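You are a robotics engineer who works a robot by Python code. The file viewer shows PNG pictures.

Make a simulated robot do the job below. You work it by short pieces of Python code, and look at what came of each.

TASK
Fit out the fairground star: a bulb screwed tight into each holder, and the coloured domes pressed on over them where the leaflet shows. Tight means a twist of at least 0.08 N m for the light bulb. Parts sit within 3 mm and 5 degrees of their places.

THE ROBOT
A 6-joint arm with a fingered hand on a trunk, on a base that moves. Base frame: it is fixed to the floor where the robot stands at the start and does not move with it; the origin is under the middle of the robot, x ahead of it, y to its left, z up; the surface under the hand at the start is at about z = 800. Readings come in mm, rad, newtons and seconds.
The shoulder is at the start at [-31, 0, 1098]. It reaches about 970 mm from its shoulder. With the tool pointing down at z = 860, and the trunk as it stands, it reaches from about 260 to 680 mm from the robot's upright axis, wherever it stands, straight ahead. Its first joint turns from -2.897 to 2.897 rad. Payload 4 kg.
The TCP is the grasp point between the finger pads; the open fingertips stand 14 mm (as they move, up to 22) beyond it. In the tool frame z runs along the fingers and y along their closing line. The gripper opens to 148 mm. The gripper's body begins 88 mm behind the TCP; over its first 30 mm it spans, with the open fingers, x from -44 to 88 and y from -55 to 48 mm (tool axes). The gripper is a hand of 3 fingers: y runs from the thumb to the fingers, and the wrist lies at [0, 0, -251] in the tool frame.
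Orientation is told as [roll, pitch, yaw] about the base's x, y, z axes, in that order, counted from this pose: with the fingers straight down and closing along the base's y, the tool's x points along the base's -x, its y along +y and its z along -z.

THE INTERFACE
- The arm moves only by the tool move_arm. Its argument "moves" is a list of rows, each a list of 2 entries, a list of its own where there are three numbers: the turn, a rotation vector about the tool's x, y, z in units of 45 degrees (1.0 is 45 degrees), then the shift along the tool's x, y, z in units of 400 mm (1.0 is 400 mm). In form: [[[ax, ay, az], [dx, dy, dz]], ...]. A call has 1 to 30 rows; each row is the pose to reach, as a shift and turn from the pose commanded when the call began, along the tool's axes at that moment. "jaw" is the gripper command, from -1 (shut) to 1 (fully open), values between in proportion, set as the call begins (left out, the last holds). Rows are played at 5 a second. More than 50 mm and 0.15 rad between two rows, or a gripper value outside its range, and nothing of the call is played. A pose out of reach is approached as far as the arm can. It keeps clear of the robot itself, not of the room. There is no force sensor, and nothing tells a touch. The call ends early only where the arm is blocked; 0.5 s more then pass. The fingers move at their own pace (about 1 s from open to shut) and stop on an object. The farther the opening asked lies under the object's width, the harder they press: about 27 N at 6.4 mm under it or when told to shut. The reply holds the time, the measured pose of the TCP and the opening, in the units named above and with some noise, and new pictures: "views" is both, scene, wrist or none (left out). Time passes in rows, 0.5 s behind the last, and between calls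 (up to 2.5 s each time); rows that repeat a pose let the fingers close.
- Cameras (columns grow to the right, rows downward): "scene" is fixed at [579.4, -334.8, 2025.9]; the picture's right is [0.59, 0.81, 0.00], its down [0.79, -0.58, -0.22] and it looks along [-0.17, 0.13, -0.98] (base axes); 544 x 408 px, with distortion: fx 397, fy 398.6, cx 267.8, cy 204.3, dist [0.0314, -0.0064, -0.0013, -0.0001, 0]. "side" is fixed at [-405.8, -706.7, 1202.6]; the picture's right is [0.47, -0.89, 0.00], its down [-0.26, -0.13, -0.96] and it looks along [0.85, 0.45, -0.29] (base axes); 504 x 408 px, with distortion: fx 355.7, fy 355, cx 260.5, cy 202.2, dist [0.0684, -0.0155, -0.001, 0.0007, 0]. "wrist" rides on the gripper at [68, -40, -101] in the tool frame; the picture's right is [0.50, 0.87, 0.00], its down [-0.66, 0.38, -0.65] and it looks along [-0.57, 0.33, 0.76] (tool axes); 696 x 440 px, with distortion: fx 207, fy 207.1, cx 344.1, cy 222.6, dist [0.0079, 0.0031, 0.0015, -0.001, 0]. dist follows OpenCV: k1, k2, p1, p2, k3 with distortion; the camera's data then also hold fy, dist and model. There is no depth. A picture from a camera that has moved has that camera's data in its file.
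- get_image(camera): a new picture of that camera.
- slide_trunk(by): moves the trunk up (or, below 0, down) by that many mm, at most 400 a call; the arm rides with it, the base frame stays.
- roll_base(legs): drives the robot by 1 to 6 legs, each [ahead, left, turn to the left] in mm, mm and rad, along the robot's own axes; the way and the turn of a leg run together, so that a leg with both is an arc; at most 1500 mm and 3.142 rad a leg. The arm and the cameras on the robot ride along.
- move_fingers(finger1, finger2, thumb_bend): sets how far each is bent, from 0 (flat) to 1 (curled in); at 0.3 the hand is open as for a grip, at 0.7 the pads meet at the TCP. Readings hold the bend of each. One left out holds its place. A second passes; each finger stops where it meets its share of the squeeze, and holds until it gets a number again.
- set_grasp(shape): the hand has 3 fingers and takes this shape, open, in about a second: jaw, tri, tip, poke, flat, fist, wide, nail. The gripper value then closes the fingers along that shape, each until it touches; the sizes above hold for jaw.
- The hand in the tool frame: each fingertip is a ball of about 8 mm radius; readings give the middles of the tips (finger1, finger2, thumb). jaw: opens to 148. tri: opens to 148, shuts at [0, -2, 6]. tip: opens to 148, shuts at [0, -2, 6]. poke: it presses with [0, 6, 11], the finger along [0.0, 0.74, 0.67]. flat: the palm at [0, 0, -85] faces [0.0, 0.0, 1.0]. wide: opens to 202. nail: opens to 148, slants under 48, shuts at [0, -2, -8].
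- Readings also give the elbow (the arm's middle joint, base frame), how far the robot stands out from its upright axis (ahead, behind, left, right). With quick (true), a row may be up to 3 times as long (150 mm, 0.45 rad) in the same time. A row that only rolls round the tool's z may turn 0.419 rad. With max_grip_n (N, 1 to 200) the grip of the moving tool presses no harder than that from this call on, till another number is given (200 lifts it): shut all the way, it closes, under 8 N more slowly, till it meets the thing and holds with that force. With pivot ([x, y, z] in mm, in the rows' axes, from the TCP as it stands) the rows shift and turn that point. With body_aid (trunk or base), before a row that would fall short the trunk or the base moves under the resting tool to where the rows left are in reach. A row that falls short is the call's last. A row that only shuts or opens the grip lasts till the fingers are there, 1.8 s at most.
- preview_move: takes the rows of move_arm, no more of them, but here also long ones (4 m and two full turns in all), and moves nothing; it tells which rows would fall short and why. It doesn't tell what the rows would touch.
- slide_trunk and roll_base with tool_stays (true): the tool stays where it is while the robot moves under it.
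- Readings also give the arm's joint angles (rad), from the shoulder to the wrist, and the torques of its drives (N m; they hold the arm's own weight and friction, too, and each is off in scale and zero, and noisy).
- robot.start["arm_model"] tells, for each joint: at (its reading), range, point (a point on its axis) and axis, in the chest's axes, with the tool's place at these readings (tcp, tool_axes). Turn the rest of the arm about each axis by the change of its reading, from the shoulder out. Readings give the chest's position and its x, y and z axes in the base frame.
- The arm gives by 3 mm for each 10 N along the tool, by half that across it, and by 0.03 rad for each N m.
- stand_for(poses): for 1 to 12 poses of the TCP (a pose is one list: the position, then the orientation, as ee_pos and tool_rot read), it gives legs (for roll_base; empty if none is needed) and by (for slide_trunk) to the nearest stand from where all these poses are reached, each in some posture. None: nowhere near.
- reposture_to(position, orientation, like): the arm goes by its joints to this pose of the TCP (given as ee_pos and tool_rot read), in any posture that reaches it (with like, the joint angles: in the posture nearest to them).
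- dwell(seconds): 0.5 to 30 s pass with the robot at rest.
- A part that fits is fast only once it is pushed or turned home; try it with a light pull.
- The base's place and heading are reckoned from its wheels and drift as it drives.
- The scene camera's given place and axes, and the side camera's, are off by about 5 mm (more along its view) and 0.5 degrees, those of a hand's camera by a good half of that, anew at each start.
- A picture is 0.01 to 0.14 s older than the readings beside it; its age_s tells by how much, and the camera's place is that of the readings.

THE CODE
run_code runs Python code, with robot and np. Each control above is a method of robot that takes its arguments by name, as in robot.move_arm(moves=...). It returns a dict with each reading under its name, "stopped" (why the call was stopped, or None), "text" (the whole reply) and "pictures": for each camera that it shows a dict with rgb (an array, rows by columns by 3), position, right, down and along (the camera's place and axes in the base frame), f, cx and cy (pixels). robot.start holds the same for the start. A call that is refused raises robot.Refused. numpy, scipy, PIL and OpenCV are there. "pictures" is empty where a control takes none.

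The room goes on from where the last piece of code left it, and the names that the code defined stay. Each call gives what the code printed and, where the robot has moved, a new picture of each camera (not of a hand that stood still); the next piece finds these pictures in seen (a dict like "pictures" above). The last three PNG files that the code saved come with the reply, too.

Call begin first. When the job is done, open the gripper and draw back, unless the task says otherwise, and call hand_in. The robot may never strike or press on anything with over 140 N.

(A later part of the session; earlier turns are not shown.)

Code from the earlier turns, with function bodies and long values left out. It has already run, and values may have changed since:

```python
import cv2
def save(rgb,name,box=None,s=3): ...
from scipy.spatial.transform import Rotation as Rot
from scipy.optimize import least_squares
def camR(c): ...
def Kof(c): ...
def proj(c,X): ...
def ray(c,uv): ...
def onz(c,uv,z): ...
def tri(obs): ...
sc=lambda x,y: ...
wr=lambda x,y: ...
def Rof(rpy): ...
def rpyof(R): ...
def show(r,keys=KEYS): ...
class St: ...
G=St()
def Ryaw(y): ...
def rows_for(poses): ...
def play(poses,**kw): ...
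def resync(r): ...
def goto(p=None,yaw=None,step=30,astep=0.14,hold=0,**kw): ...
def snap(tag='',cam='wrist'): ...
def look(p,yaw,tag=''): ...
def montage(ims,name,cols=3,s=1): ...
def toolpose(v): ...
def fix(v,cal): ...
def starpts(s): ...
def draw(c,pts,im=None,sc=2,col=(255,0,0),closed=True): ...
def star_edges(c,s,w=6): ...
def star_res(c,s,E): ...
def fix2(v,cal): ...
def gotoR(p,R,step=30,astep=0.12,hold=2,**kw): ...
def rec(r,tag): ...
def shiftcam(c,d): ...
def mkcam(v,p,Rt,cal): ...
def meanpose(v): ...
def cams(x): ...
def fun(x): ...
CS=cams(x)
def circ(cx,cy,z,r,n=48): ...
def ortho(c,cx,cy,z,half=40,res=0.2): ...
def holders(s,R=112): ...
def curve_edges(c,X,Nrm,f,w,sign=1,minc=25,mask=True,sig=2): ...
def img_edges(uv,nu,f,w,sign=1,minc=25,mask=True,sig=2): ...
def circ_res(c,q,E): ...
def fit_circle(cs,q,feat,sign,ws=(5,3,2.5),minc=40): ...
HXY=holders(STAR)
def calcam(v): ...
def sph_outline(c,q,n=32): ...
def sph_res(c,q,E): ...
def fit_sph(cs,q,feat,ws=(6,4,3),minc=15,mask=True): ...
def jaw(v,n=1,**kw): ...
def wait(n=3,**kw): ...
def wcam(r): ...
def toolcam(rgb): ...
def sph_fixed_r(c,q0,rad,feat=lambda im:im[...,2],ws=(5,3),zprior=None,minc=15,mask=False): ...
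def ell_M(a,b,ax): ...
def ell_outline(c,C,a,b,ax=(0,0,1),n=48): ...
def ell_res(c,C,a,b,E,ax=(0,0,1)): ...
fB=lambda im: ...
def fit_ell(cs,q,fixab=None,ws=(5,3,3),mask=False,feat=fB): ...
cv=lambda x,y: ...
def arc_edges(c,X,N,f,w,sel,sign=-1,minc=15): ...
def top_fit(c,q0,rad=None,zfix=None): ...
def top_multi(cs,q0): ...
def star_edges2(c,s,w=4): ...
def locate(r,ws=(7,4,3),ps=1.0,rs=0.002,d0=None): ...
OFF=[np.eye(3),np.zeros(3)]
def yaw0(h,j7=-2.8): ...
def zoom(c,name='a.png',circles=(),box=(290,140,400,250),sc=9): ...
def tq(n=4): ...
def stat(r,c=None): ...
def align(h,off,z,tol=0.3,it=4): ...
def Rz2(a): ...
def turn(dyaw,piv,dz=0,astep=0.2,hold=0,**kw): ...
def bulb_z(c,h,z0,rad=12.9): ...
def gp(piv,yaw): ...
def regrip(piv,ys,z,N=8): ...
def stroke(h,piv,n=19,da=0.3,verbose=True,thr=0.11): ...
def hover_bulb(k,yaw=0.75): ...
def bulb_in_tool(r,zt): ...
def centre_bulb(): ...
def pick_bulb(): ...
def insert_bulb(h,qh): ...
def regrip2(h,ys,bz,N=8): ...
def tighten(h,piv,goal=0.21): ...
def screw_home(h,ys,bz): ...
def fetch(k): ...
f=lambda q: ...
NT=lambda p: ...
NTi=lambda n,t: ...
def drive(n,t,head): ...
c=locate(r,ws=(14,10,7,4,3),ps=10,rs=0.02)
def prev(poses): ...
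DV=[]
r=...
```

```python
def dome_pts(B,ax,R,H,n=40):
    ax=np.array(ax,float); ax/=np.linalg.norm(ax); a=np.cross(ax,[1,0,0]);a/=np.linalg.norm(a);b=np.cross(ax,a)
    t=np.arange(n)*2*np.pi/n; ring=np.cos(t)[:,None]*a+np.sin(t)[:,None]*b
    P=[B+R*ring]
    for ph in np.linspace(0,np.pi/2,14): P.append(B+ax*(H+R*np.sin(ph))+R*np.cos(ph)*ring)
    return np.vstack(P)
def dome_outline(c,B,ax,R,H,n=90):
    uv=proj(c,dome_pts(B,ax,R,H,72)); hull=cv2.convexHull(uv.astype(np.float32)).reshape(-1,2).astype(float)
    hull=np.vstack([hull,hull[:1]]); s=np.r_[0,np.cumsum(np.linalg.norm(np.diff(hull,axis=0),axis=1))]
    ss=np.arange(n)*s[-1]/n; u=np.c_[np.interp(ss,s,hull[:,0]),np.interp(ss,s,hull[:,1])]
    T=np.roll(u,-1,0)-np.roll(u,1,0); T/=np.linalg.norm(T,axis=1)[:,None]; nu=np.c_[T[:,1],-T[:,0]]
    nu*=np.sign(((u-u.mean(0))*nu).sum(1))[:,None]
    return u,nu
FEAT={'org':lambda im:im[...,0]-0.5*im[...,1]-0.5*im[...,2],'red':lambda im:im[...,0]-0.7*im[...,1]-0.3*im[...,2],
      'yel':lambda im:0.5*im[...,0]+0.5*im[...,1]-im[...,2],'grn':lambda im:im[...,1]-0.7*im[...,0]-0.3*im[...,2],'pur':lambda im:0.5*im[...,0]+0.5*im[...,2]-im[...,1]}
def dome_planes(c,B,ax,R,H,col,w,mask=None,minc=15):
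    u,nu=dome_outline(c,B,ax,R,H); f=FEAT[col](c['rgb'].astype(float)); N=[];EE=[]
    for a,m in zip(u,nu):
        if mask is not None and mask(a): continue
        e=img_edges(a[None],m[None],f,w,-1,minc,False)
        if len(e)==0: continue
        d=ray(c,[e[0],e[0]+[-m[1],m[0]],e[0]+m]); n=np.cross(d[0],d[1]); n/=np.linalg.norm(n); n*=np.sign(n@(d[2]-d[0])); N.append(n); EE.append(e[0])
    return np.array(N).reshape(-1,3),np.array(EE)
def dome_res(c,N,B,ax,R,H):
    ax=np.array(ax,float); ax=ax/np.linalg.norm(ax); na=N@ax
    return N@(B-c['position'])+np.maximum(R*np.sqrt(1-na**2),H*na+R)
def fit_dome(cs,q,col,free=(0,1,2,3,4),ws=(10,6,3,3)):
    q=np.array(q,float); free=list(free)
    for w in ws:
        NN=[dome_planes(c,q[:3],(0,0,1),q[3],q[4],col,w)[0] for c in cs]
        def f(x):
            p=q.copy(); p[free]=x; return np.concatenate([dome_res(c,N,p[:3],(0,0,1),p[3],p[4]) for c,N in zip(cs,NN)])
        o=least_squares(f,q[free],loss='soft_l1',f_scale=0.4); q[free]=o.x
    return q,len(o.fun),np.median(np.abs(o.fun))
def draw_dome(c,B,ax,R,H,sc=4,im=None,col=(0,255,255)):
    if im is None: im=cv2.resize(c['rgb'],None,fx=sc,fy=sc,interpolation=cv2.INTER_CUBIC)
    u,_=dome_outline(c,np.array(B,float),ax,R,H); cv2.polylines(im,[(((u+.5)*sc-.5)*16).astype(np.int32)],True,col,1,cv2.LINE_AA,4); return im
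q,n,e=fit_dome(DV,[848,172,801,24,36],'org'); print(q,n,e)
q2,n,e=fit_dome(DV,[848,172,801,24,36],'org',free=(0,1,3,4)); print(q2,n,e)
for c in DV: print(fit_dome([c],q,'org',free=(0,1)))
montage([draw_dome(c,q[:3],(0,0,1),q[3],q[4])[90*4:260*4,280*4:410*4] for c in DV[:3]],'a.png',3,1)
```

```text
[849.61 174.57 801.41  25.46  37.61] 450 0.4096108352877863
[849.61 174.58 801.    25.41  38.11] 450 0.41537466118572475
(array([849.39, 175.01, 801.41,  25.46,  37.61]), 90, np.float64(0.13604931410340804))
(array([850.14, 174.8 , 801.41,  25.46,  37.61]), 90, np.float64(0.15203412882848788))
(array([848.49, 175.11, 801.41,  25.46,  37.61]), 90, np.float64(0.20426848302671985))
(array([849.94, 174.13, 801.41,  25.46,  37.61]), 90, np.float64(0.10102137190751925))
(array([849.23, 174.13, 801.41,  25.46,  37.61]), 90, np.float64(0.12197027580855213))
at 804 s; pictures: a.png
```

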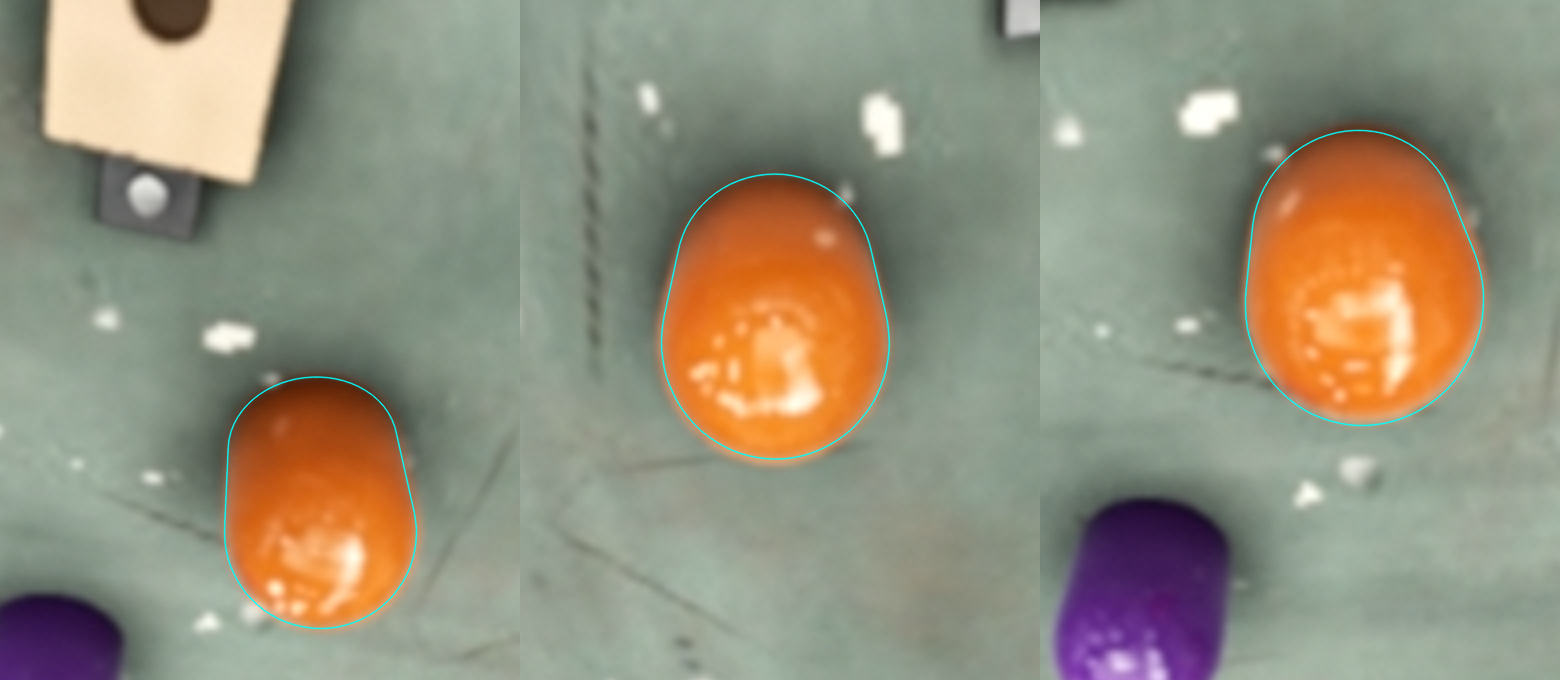

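```python
DR,DH,ZT=25.45,37.8,801.2
def dome_tool(r,col,B0,free=(0,1),ax0=(0,0),ws=(6,3,3),mask=None,zs=None):
    """dome pose in tool frame: p = base centre(3), axis tilt(2)"""
    t=toolcam(r['pictures']['wrist']['rgb']); p=np.r_[B0,ax0].astype(float); free=list(free)
    for w in ws:
        N,E=dome_planes(t,p[:3],(p[3],p[4],-1),DR,DH,col,w,mask)
        def f(x):
            q=p.copy(); q[free]=x; return np.r_[dome_res(t,N,q[:3],(q[3],q[4],-1),DR,DH),[] if zs is None else [(q[2]-B0[2])/zs]]
        o=least_squares(f,p[free],loss='soft_l1',f_scale=0.3); p[free]=o.x
    im=draw_dome(t,p[:3],(p[3],p[4],-1),DR,DH,sc=4)
    for e in E: cv2.circle(im,tuple((((e+.5)*4-.5)).astype(int)),2,(255,255,255),-1)
    return p,len(N),np.median(np.abs(o.fun)),im[120*4:310*4,255*4:440*4]
def around_dome(col,xy,yaw):
    jaw(0.25)
    r=goto([*xy,900],yaw,astep=0.14 if np.linalg.norm(G.p[:2]-xy)>20 else 0.14,hold=3,views='wrist'); c=wcam(r)
    q,n,e=fit_dome([c],[*xy,ZT,DR,DH],col,free=(0,1),ws=(14,10,6,3)); print(' dome at',q[:2],n,e)
    assert e<0.5 and n>60
    tgt=np.r_[q[:2]-(Ryaw(yaw)@[0,0.7,0])[:2],ZT+35]+(G.p-c['tp'])
    goto([*tgt[:2],G.p[2]]); r=goto(tgt,step=10,hold=2,views='wrist')
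    for i in range(3):
        c=wcam(r); p,n,e,im=dome_tool(r,col,[0,0.7,c['tp'][2]-ZT]); d=G.R@np.r_[p[:2]-[0,0.7],0]; d[2]=ZT+35-c['tp'][2]; print(' in tool',p[:3],n,round(e,2),'corr',d)
        if np.linalg.norm(d[:2])<0.8 and abs(d[2])<1.5: break
        r=goto(G.p+0.8*d,hold=2,views='wrist')
    return p,im
goto(None,-0.8,astep=0.35)
p0,im0=around_dome('org',np.array([849.6,174.6]),-0.8)
r=jaw(-1,2,max_grip_n=18,views='wrist'); show(r,['opening','fingertips','joint torques'])
r=goto(G.p+[0,0,30],step=6,hold=2,views='wrist'); show(r,['opening','fingertips','joint torques'])
p,n,e,im=dome_tool(r,'org',p0[:3],free=(0,1,2,3,4),zs=3); print(p,n,e)
montage([im0,im],'a.png',2,1)
```

```text
dome at [850.  174.3] 90 0.11607769507932097
 in tool [ 2.33  1.34 34.99] 90 0.15 corr [-1.16  2.12  0.01]
 in tool [-1.1   0.94 35.84] 90 0.15 corr [ 0.94 -0.62 -0.84]
 in tool [-0.02  0.73 34.63] 90 0.16 corr [0.03 0.01 0.37]
opening: 45.8 | fingertips: [[27.6, 15.1, 6.0], [-25.4, 15.9, 4.6], [0.4, -29.1, 5.3]] | joint torques: [-1.12, -24.47, -0.16, -7.51, -0.04, 0.14, 0.03]
opening: 45.8 | fingertips: [[27.6, 15.1, 6.0], [-25.4, 15.9, 4.6], [0.4, -29.1, 5.3]] | joint torques: [-1.06, -23.63, -0.45, -7.89, -0.04, 0.19, 0.05]
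[ 0.19  0.87 34.23 -0.03  0.02] 90 0.13142014108025535
at 816 s; pictures: scene, wrist, side, a.png
```

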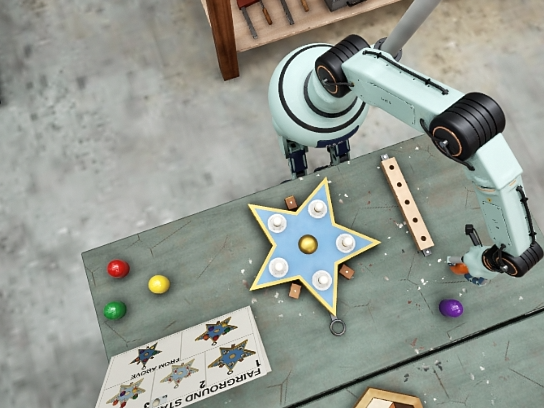

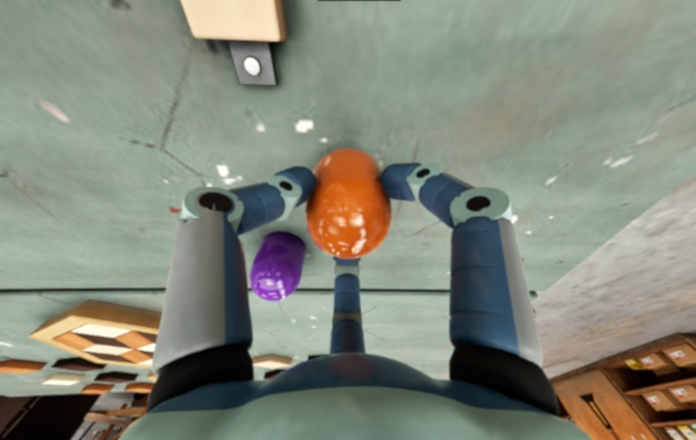

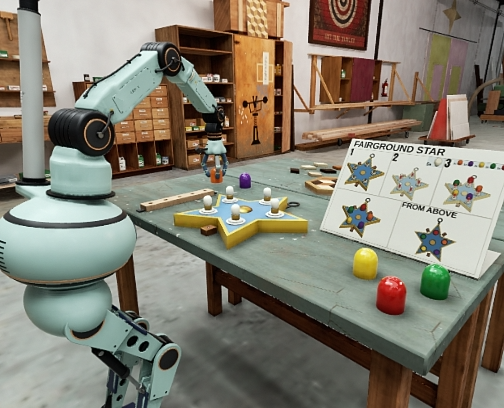

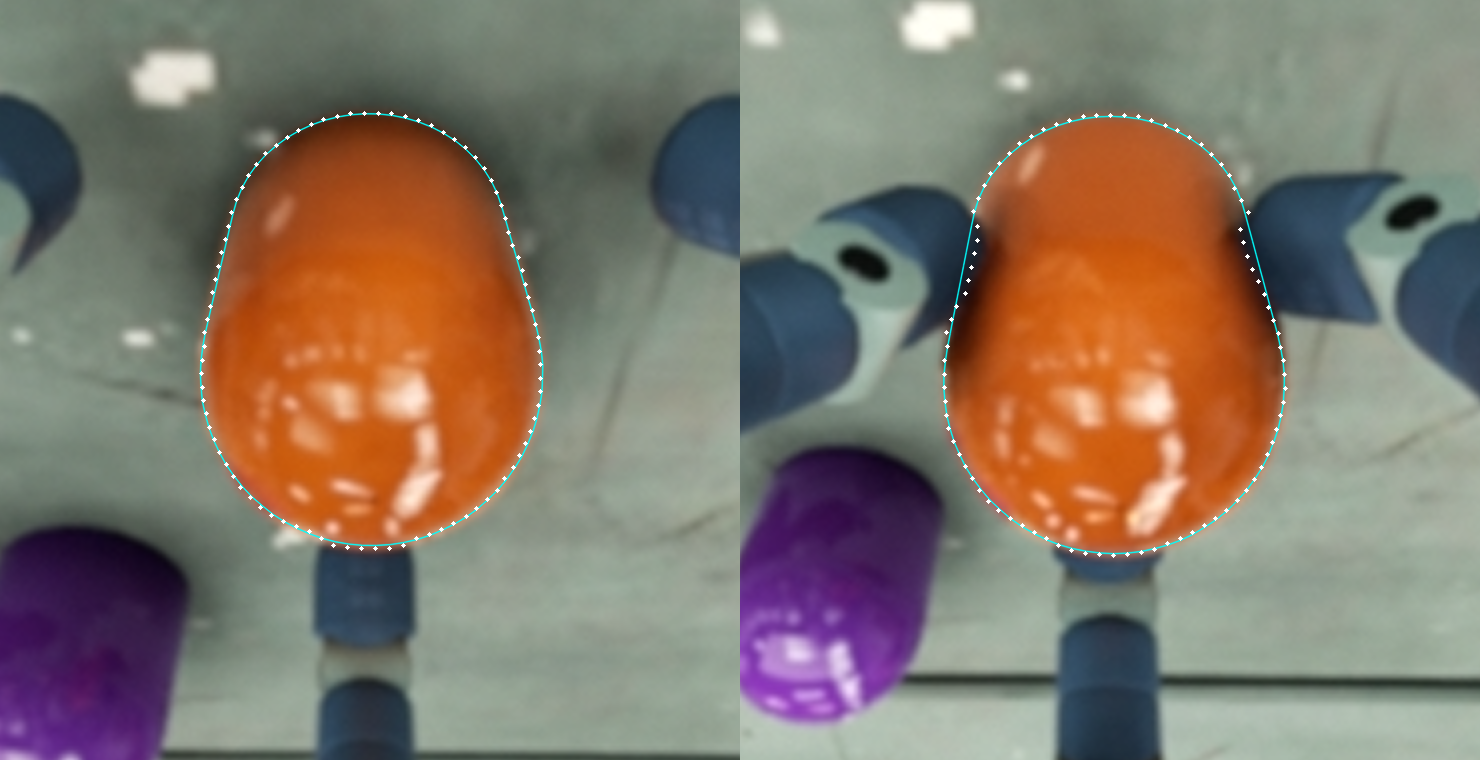

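```python
def reloc():
    """update odometry->star offset from a fresh picture"""
    r=wait(2,views='wrist'); OFF[0]=np.eye(3); OFF[1]=np.zeros(3)
    c=locate(r,ws=(14,10,7,4,3),ps=10,rs=0.01); OFF[1]=c['d'][:3].copy(); print(' reloc',c['d'][:3],c['d'][3:]*1000,c['n'],round(c['err'],3)); return r,c
def level_and_align(h,p,zb,it=4,tol=0.35):
    for i in range(it):
        r=wait(2,views='wrist'); c=locate(r,rs=0.004)
        B=c['tp']+c['tR']@p[:3]; ax=c['tR']@np.array([p[3],p[4],-1]); ax/=np.linalg.norm(ax)
        e=np.r_[h,zb]-B; rv=np.cross(ax,[0,0,1]); print(' err',e,'tilt mrad',(rv*1000).round(0),'n',c['n'])
        if np.linalg.norm(e[:2])<tol and abs(e[2])<1 and np.linalg.norm(rv)<0.01: break
        dR=Rot.from_rotvec(rv if np.linalg.norm(rv)>=0.007 else np.zeros(3)).as_matrix()
        shift=G.R@p[:3]-dR@G.R@p[:3]
        gotoR(G.p+shift+e*(0.9 if np.linalg.norm(e)<5 else 1),dR@G.R,step=12,hold=1)
    return r,c
def move(d,step=10,hold=1,**kw): return gotoR(G.p+np.array(d,float),G.R,step=step,hold=hold,**kw)
h=HXY[4]; col='org'
goto([G.p[0],G.p[1],975],step=20)
yw=-1.3
r=goto([*h,975],yw,hold=1); r,c=reloc()
p,n,e,im=dome_tool(r,col,p[:3],free=(0,1,2,3,4),ax0=p[3:],zs=1); print(p,p[3:]*1000,n,e)
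r,c=level_and_align(h,p,905,it=3,tol=0.7)
montage([im,zoom(c,None,[(*h,844.5,28.7)],box=(255,80,440,270),sc=4)],'a.png',2,1)
```

```text
reloc [ 1.71 -1.06  0.26] [-0.61  1.22  1.76] 64 0.029
[-0.51  1.33 34.61 -0.02  0.03] [-24.61  25.64] 86 0.1713294538756891
 err [ -1.16  -0.72 -35.42] tilt mrad [-15. -39.   0.] n 64
 err [-0.03  2.   -0.12] tilt mrad [ 2.  4. -0.] n 50
 err [0.1  0.62 0.02] tilt mrad [ 2.  4. -0.] n 51
at 826 s; pictures: scene, wrist, side, a.png
```

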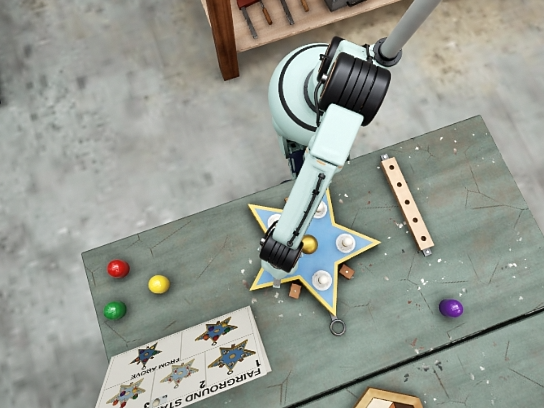

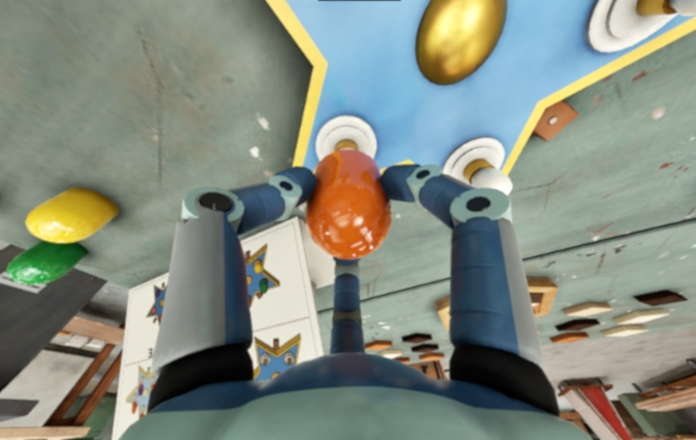

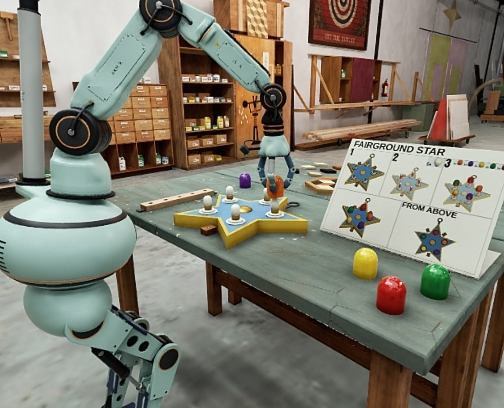

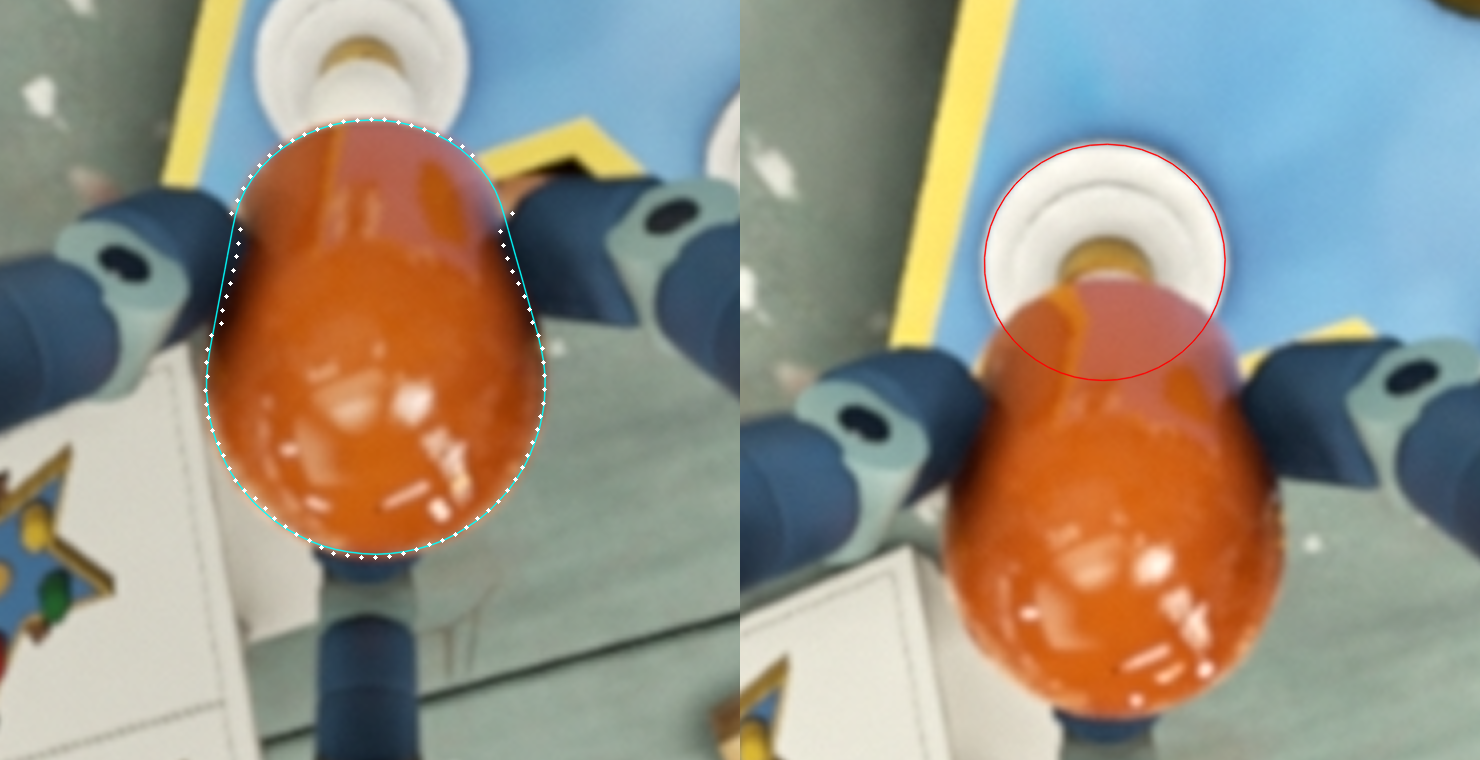

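```python
p=np.array([-0.15,1.1,34.5,-0.026,0.023])
move([0,0,-49],step=7)
r,c=level_and_align(h,p,855)
def press_steps(h,p,col,steps,maxlag=4):
    r=wait(1,views='wrist'); c=locate(r,rs=0.004); off=G.p-c['tp']; t0=np.array(r['joint torques']); ims=[]
    for dz in steps:
        r=move([0,0,-dz],views='wrist'); c=locate(r,rs=0.004); lag=c['tp'][2]+off[2]-G.p[2]
        pp,n,e,im=dome_tool(r,col,p[:3],free=(0,1,2,3,4),ax0=p[3:],zs=3); B=c['tp']+c['tR']@pp[:3]; B0=c['tp']+c['tR']@p[:3]
        print(f" op {r['opening']} dtq {np.array(r['joint torques'])-t0} lag {lag:.1f} rigid {(B0-np.r_[h,0]).round(1)} seen {(B-np.r_[h,0]).round(1)} p {pp[:3].round(1)} {(pp[3:]*1000).round(0)}")
        ims.append(zoom(c,None,[(*h,844.5,28.7)],box=(285,125,410,270),sc=3))
        if lag>maxlag or r['stopped']: break
    montage(ims,'a.png',4,1); return lag,B
lag,B=press_steps(h,p,col,[2,2,1.5,1.5,1.5,1.5,1.5,1.5])
```

```text
err [-1.6   0.47 -2.58] tilt mrad [-2.  7.  0.] n 37
 err [ 0.41 -0.19  0.75] tilt mrad [ 4.  2. -0.] n 39
 err [ 0.39 -0.2  -0.15] tilt mrad [ 5.  3. -0.] n 37
 err [-0.44  0.42 -0.04] tilt mrad [ 4.  2. -0.] n 36
 op 45.8 dtq [-0.15 -0.57 -0.05  0.71  0.01 -0.05  0.02] lag -0.8 rigid [ -0.7  -0.4 852.2] seen [ -0.1  -0.3 851.9] p [-0.2  1.7 34.8] [-52.  15.]
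 op 45.7 dtq [ 0.29 -0.25  0.13  0.48  0.07 -0.08  0.  ] lag -0.5 rigid [ -0.7  -0.3 850.4] seen [ -0.1   0.1 849.8] p [ 0.1  1.8 35.1] [-74.  16.]
 op 45.7 dtq [ 0.21 -0.31  0.    0.21  0.1  -0.07 -0.03] lag -0.1 rigid [ -1.4  -1.1 849.3] seen [ -0.8  -0.8 849.1] p [ 0.   1.7 34.7] [-55.  11.]
 op 45.7 dtq [-0.03 -0.42  0.22  0.35  0.05 -0.08 -0.03] lag -0.7 rigid [ -0.8  -0.4 847.2] seen [ -0.4  -0.1 846.7] p [ 0.   1.5 35. ] [-67.  19.]
 op 45.7 dtq [ 0.45 -0.04  0.16  0.4   0.1  -0.09 -0.04] lag -0.7 rigid [ -0.2  -0.6 845.8] seen [  0.2  -0.3 845.5] p [-0.   1.6 34.8] [-60.  15.]
 op 45.7 dtq [ 0.1   1.4   0.18  0.95  0.11  0.12 -0.08] lag 0.3 rigid [  0.   -0.1 845.3] seen [  0.4   0.4 845.3] p [ 0.2  1.6 34.5] [-58.  14.]
 op 45.8 dtq [ 0.    1.89  0.11  1.54 -0.11  0.16  0.07] lag 1.1 rigid [  0.3  -0.3 844.6] seen [  0.3   0.6 844.9] p [ 0.7  1.3 34.1] [-74.  23.]
 op 45.8 dtq [0.06 3.17 0.11 1.88 0.02 0.03 0.  ] lag 2.4 rigid [  0.3  -0.3 844.4] seen [  0.2   0.6 844.6] p [ 0.7  1.3 34.3] [-88.  32.]
at 837 s; pictures: scene, wrist, side, a.png
```

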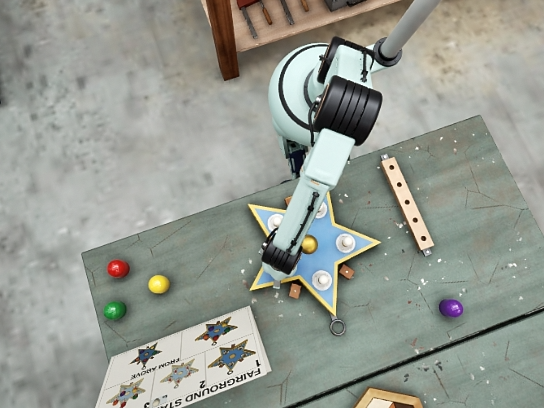

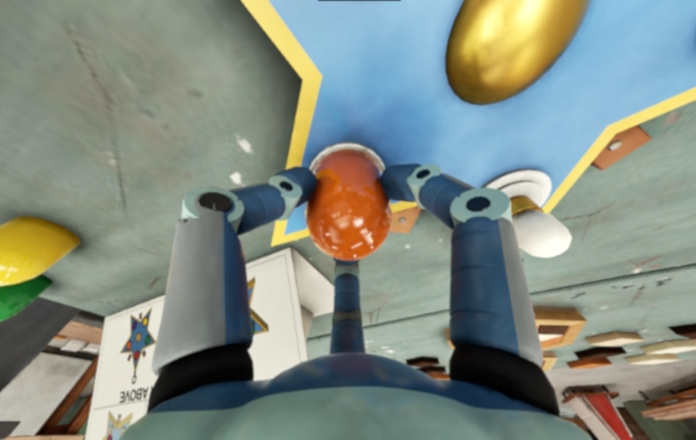

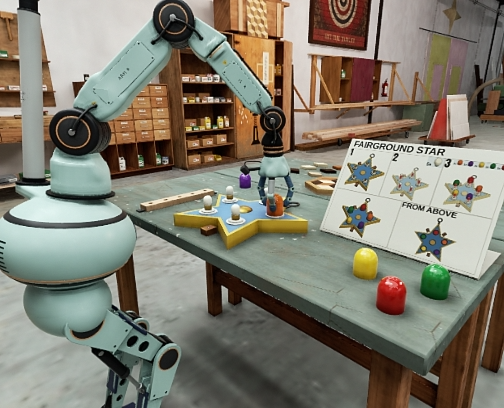

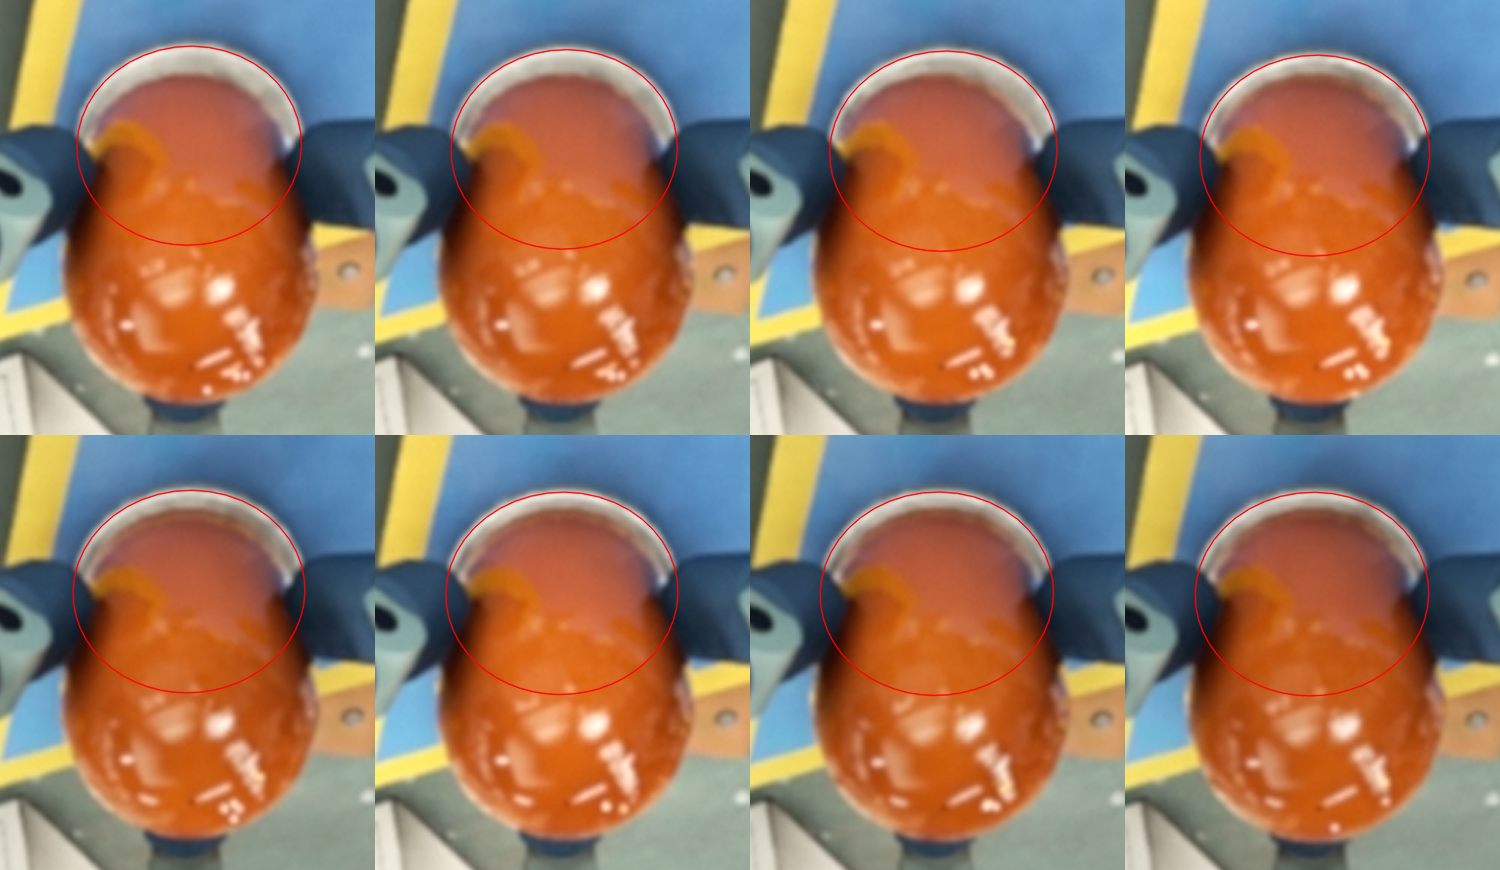

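```python
lag,B=press_steps(h,p,col,[1.2,1.2,1.2,1.2],maxlag=5)
print(tq(3))
```

```text
op 46.2 dtq [-0.09  1.05 -0.19  0.23 -0.03  0.03  0.  ] lag 1.0 rigid [  0.3  -0.3 844.2] seen [  0.1   0.7 844.5] p [ 0.9  1.2 34.2] [-98.  41.]
 op 45.9 dtq [-0.31  2.29 -0.03  0.83 -0.04 -0.03  0.02] lag 2.0 rigid [  0.3  -0.3 844. ] seen [  0.2   0.6 844.3] p [ 0.8  1.3 34.2] [-103.   41.]
 op 46.3 dtq [-0.24  3.59  0.04  1.59 -0.03 -0.04  0.  ] lag 3.2 rigid [  0.2  -0.4 844. ] seen [ -0.2   0.2 844.7] p [ 0.5  0.8 33.8] [-85.  48.]
 op 46.0 dtq [-0.13  4.65 -0.09  2.27  0.05 -0.03 -0.02] lag 4.1 rigid [  0.2  -0.3 843.7] seen [  0.2   0.7 844.7] p [ 0.8  1.4 33.5] [-91.  34.]
[  0.75 -10.97  -0.34  -3.14  -0.01  -0.12   0.05]
at 841 s; pictures: scene, wrist, side, a.png
```

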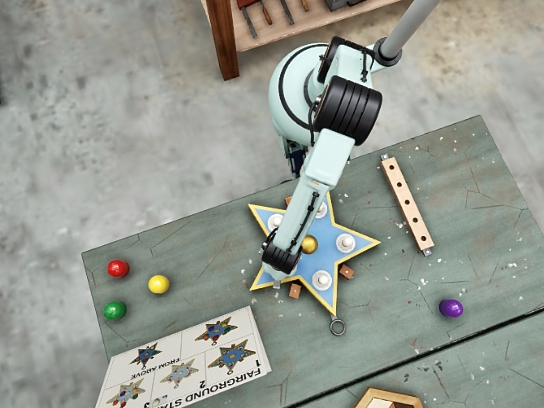

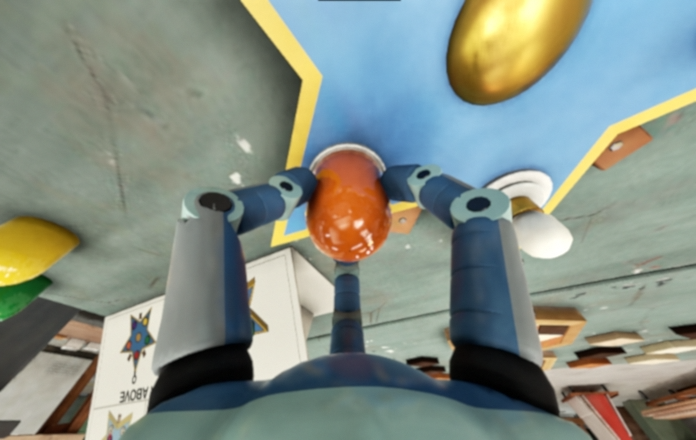

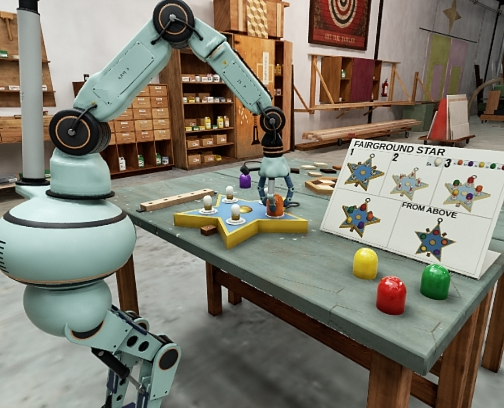

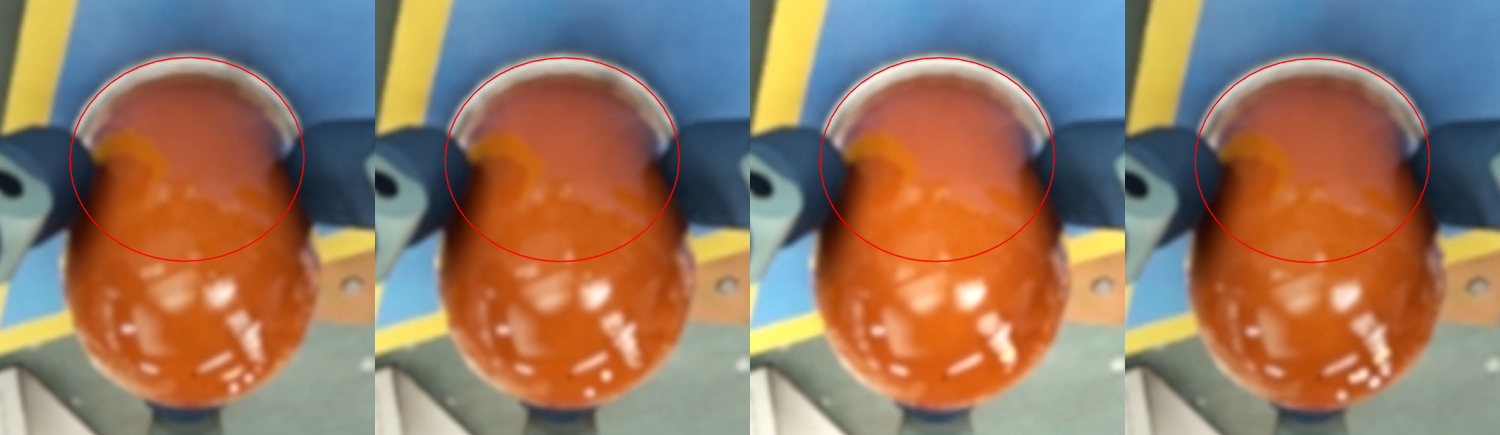

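```python
def pull_test(h,p,col,ups):
    for dz in ups:
        r=move([0,0,dz],step=2,views='wrist'); c=locate(r,rs=0.004)
        pp,n,e,im=dome_tool(r,col,p[:3],free=(0,1,2,3,4),ax0=p[3:],zs=3); B=c['tp']+c['tR']@pp[:3]; B0=c['tp']+c['tR']@p[:3]
        print(f" up {dz} op {r['opening']} tq {tq(2)} rigid {(B0-np.r_[h,0]).round(1)} seen {(B-np.r_[h,0]).round(1)}")
pull_test(h,p,col,[5.5,1,1,1,0.7])
```

```text
up 5.5 op 45.9 tq [  2.22 -17.43  -0.33  -5.81  -0.33  -0.26   0.07] rigid [  0.2  -0.3 844.5] seen [  0.3   0.6 844.8]
 up 1 op 45.9 tq [  2.48 -18.56  -0.34  -6.33  -0.36  -0.23   0.07] rigid [  0.2  -0.3 844.6] seen [ -0.    0.5 844.7]
 up 1 op 45.9 tq [  1.83 -19.55  -0.28  -6.73  -0.11   0.     0.08] rigid [  0.3  -0.2 844.6] seen [  0.1   0.5 844.7]
 up 1 op 45.9 tq [  2.03 -21.16  -0.47  -7.47  -0.06  -0.04   0.07] rigid [  0.3  -0.2 845. ] seen [  0.2   0.7 844.5]
 up 0.7 op 45.9 tq [  1.97 -21.04  -0.42  -6.59  -0.19   0.51   0.1 ] rigid [  0.3  -0.1 845. ] seen [  0.3   0.8 844.6]
at 849 s; pictures: scene, wrist, side
```

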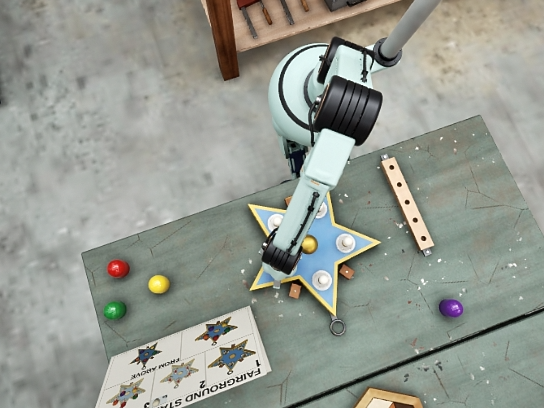

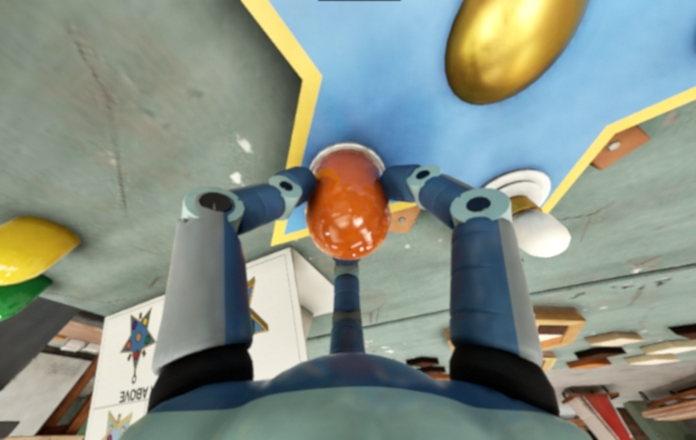

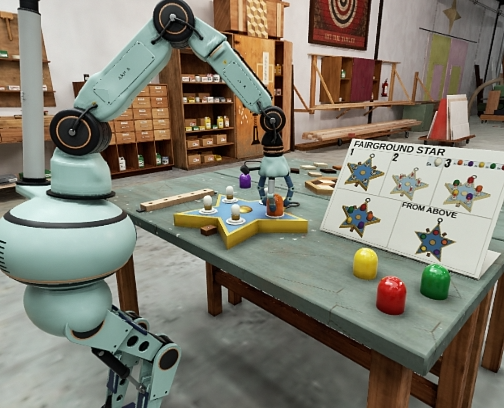

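```python
def release_check(h,col):
    r=jaw(0.2,2,views='wrist'); c=locate(r,rs=0.004); cs=[c]; print(' free tq',r['joint torques'])
    r=move([0,0,60],step=15,hold=2,views='wrist'); c=locate(r,rs=0.004); cs.append(c)
    q,n,e=fit_dome(cs,[*h,844.5,DR,DH],col,free=(0,1,2),ws=(5,3)); print(' dome',q[:3]-np.r_[h,844.5],n,e)
    montage([draw_dome(c,[*h,844.5],(0,0,1),DR,DH)[100*4:280*4,270*4:425*4] for c in cs],'b.png',2,0.9)
    gotoR([G.p[0],G.p[1],975],Ryaw(G.yaw),hold=0)
move([0,0,-6],step=2); print(G.last['joint torques']); move([0,0,4],step=2)
release_check(h,'org')
def take_dome(col,xy,yaw):
    p0,im0=around_dome(col,np.array(xy,float),yaw)
    pb,n,e,_=dome_tool(G.last,col,p0[:3],free=(0,1,2,3,4),zs=1); print(' before',pb[:3],(pb[3:]*1000).round(0))
    r=jaw(-1,2,max_grip_n=18,views='wrist'); show(r,['opening','fingertips','joint torques'])
    r=goto(G.p+[0,0,30],step=6,hold=2,views='wrist'); show(r,['opening','fingertips','joint torques'])
    p,n,e,im=dome_tool(r,col,p0[:3],free=(0,1,2,3,4),zs=1); print(' held',p[:3],(p[3:]*1000).round(0),n,e)
    montage([im0,im],'a.png',2,0.9)
    p[3:]-=pb[3:]
    return p
goto([800,40,960],-0.8)
p=take_dome('pur',[928,77],-0.8)
```

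```text
[1.59, -15.23, -0.45, -3.53, -0.27, 0.52, 0.09]
 free tq [1.62, -19.84, -0.21, -6.78, -0.05, 0.09, 0.05]
 dome [-0.22  0.51  1.84] 173 0.23161013816207188
 dome at [929.14  76.61] 90 0.34696222411827726
 in tool [ 1.1   0.73 34.89] 90 0.34 corr [-0.75  0.81  0.11]
 in tool [ 1.4   0.95 35.94] 90 0.41 corr [-0.8   1.17 -0.94]
 in tool [-0.48  0.89 34.26] 90 0.35 corr [ 0.47 -0.21  0.74]
 before [-1.    1.15 35.61] [-6.  5.]
opening: 44.6 | fingertips: [[27.2, 15.9, 4.9], [-27.9, 15.7, 6.9], [-0.1, -28.0, 5.3]] | joint torques: [-0.83, -27.42, -0.43, -8.64, -0.06, 0.18, 0.02]
opening: 44.6 | fingertips: [[27.2, 15.9, 4.9], [-27.9, 15.7, 6.9], [-0.1, -28.0, 5.3]] | joint torques: [-0.53, -27.18, -0.29, -8.69, -0.05, 0.18, 0.05]
 held [-0.65  2.85 35.8 ] [-40.  44.] 76 0.13184203314111187
at 867 s; pictures: scene, wrist, side, b.png, a.png
```

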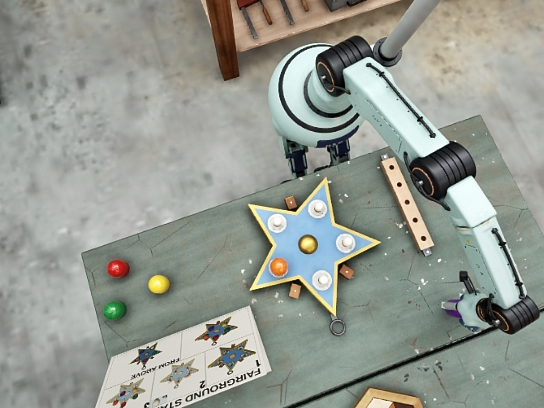

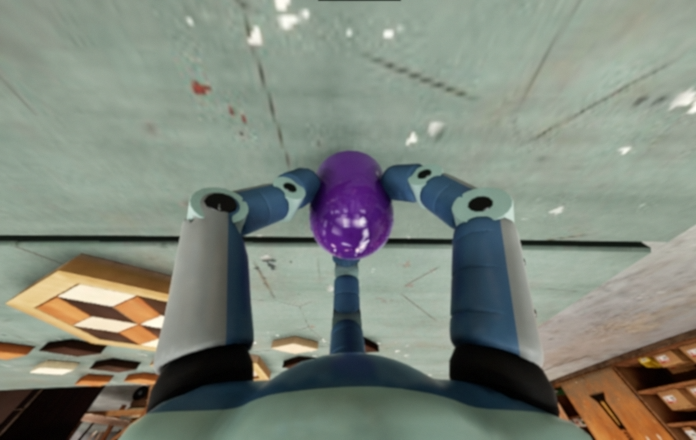

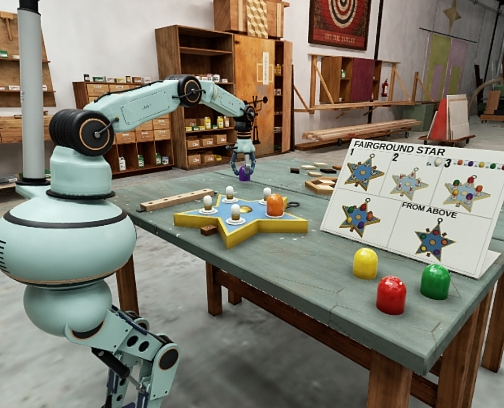

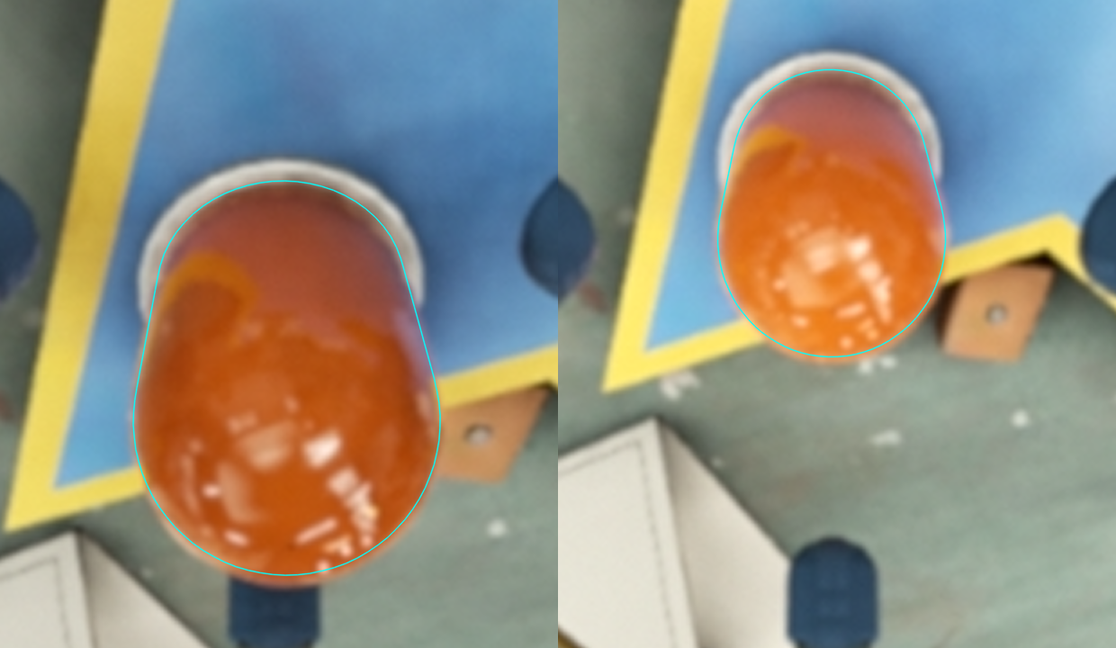

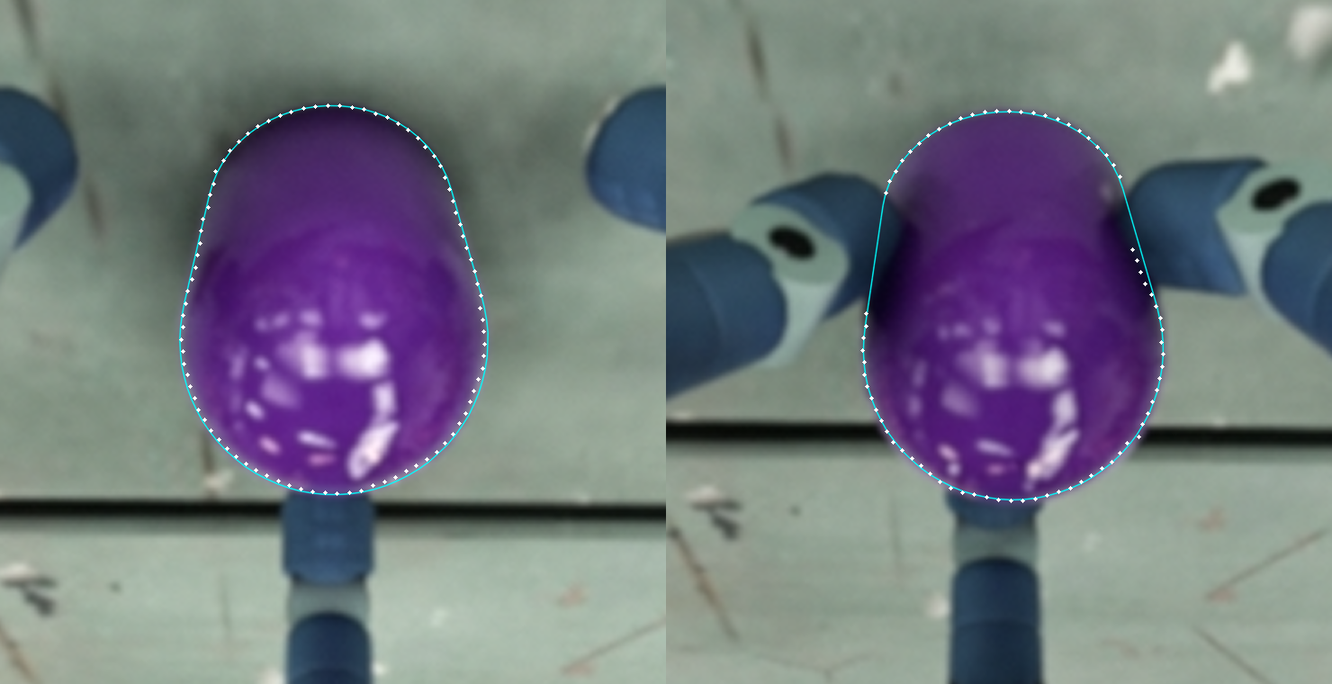

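```python
def side_fit(h,far,q0,feat,sign,minc):
    q=np.array(q0,float)
    for w in (3,2,2):
        EE=[]
        for c in CS:
            X=circ(*h,q[0],q[1],n=64); N=(X-[*h,q[0]])/q[1]; d=np.r_[h-c['position'][:2],0]; 
            if np.linalg.norm(d)<25: continue
            d/=np.linalg.norm(d); k=(N@d>0.1) if far else (N@d<-0.1)
            if ((X-c['position'])@camR(c)[2]).min()<20: continue
            uv=proj(c,X); T=np.roll(uv,-1,0)-np.roll(uv,1,0); T/=np.linalg.norm(T,axis=1)[:,None]; nu=np.c_[T[:,1],-T[:,0]]; nu*=np.sign(((uv-uv.mean(0))*nu).sum(1))[:,None]
            E=img_edges(uv[k],nu[k],feat(c['rgb'].astype(float)),w,sign,minc,True)
            if len(E)>5: EE.append((c,E))
        o=least_squares(lambda q: np.concatenate([circ_res(c,np.r_[h,q],E) for c,E in EE]),q,loss='soft_l1',f_scale=0.2); q=o.x
    return q,len(o.fun),np.median(np.abs(o.fun))
for k in (1,4):
    print('far',side_fit(HXY[k],True,[845,29],lambda im:im[...,0],-1,30),'near',side_fit(HXY[k],False,[843,29],lambda im:im[...,0],-1,30))
h=HXY[3]; col='pur'
goto([G.p[0],G.p[1],975],step=20)
r=goto([*h,975],-1.3,hold=1); r,c=reloc()
p2,n,e,im=dome_tool(r,col,p[:3],free=(0,1,2,3,4),ax0=p[3:],zs=1); print(p2,p2[3:]*1000,n,e)
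save(im,'a.png',None,1)
```

```text
far (array([845.19,  28.71]), 468, np.float64(0.1620210044365873)) near (array([844.46,  28.98]), 608, np.float64(0.10519882274053494))
far (array([844.89,  28.84]), 425, np.float64(0.13475379474544624)) near (array([844.39,  29.  ]), 563, np.float64(0.11191807672010512))
 reloc [ 1.98 -1.89 -0.45] [1.71 0.86 2.16] 115 0.034
[-1.11  3.05 35.71 -0.03  0.04] [-29.5   35.86] 77 0.19335303496694145
at 874 s; pictures: scene, wrist, side, a.png
```

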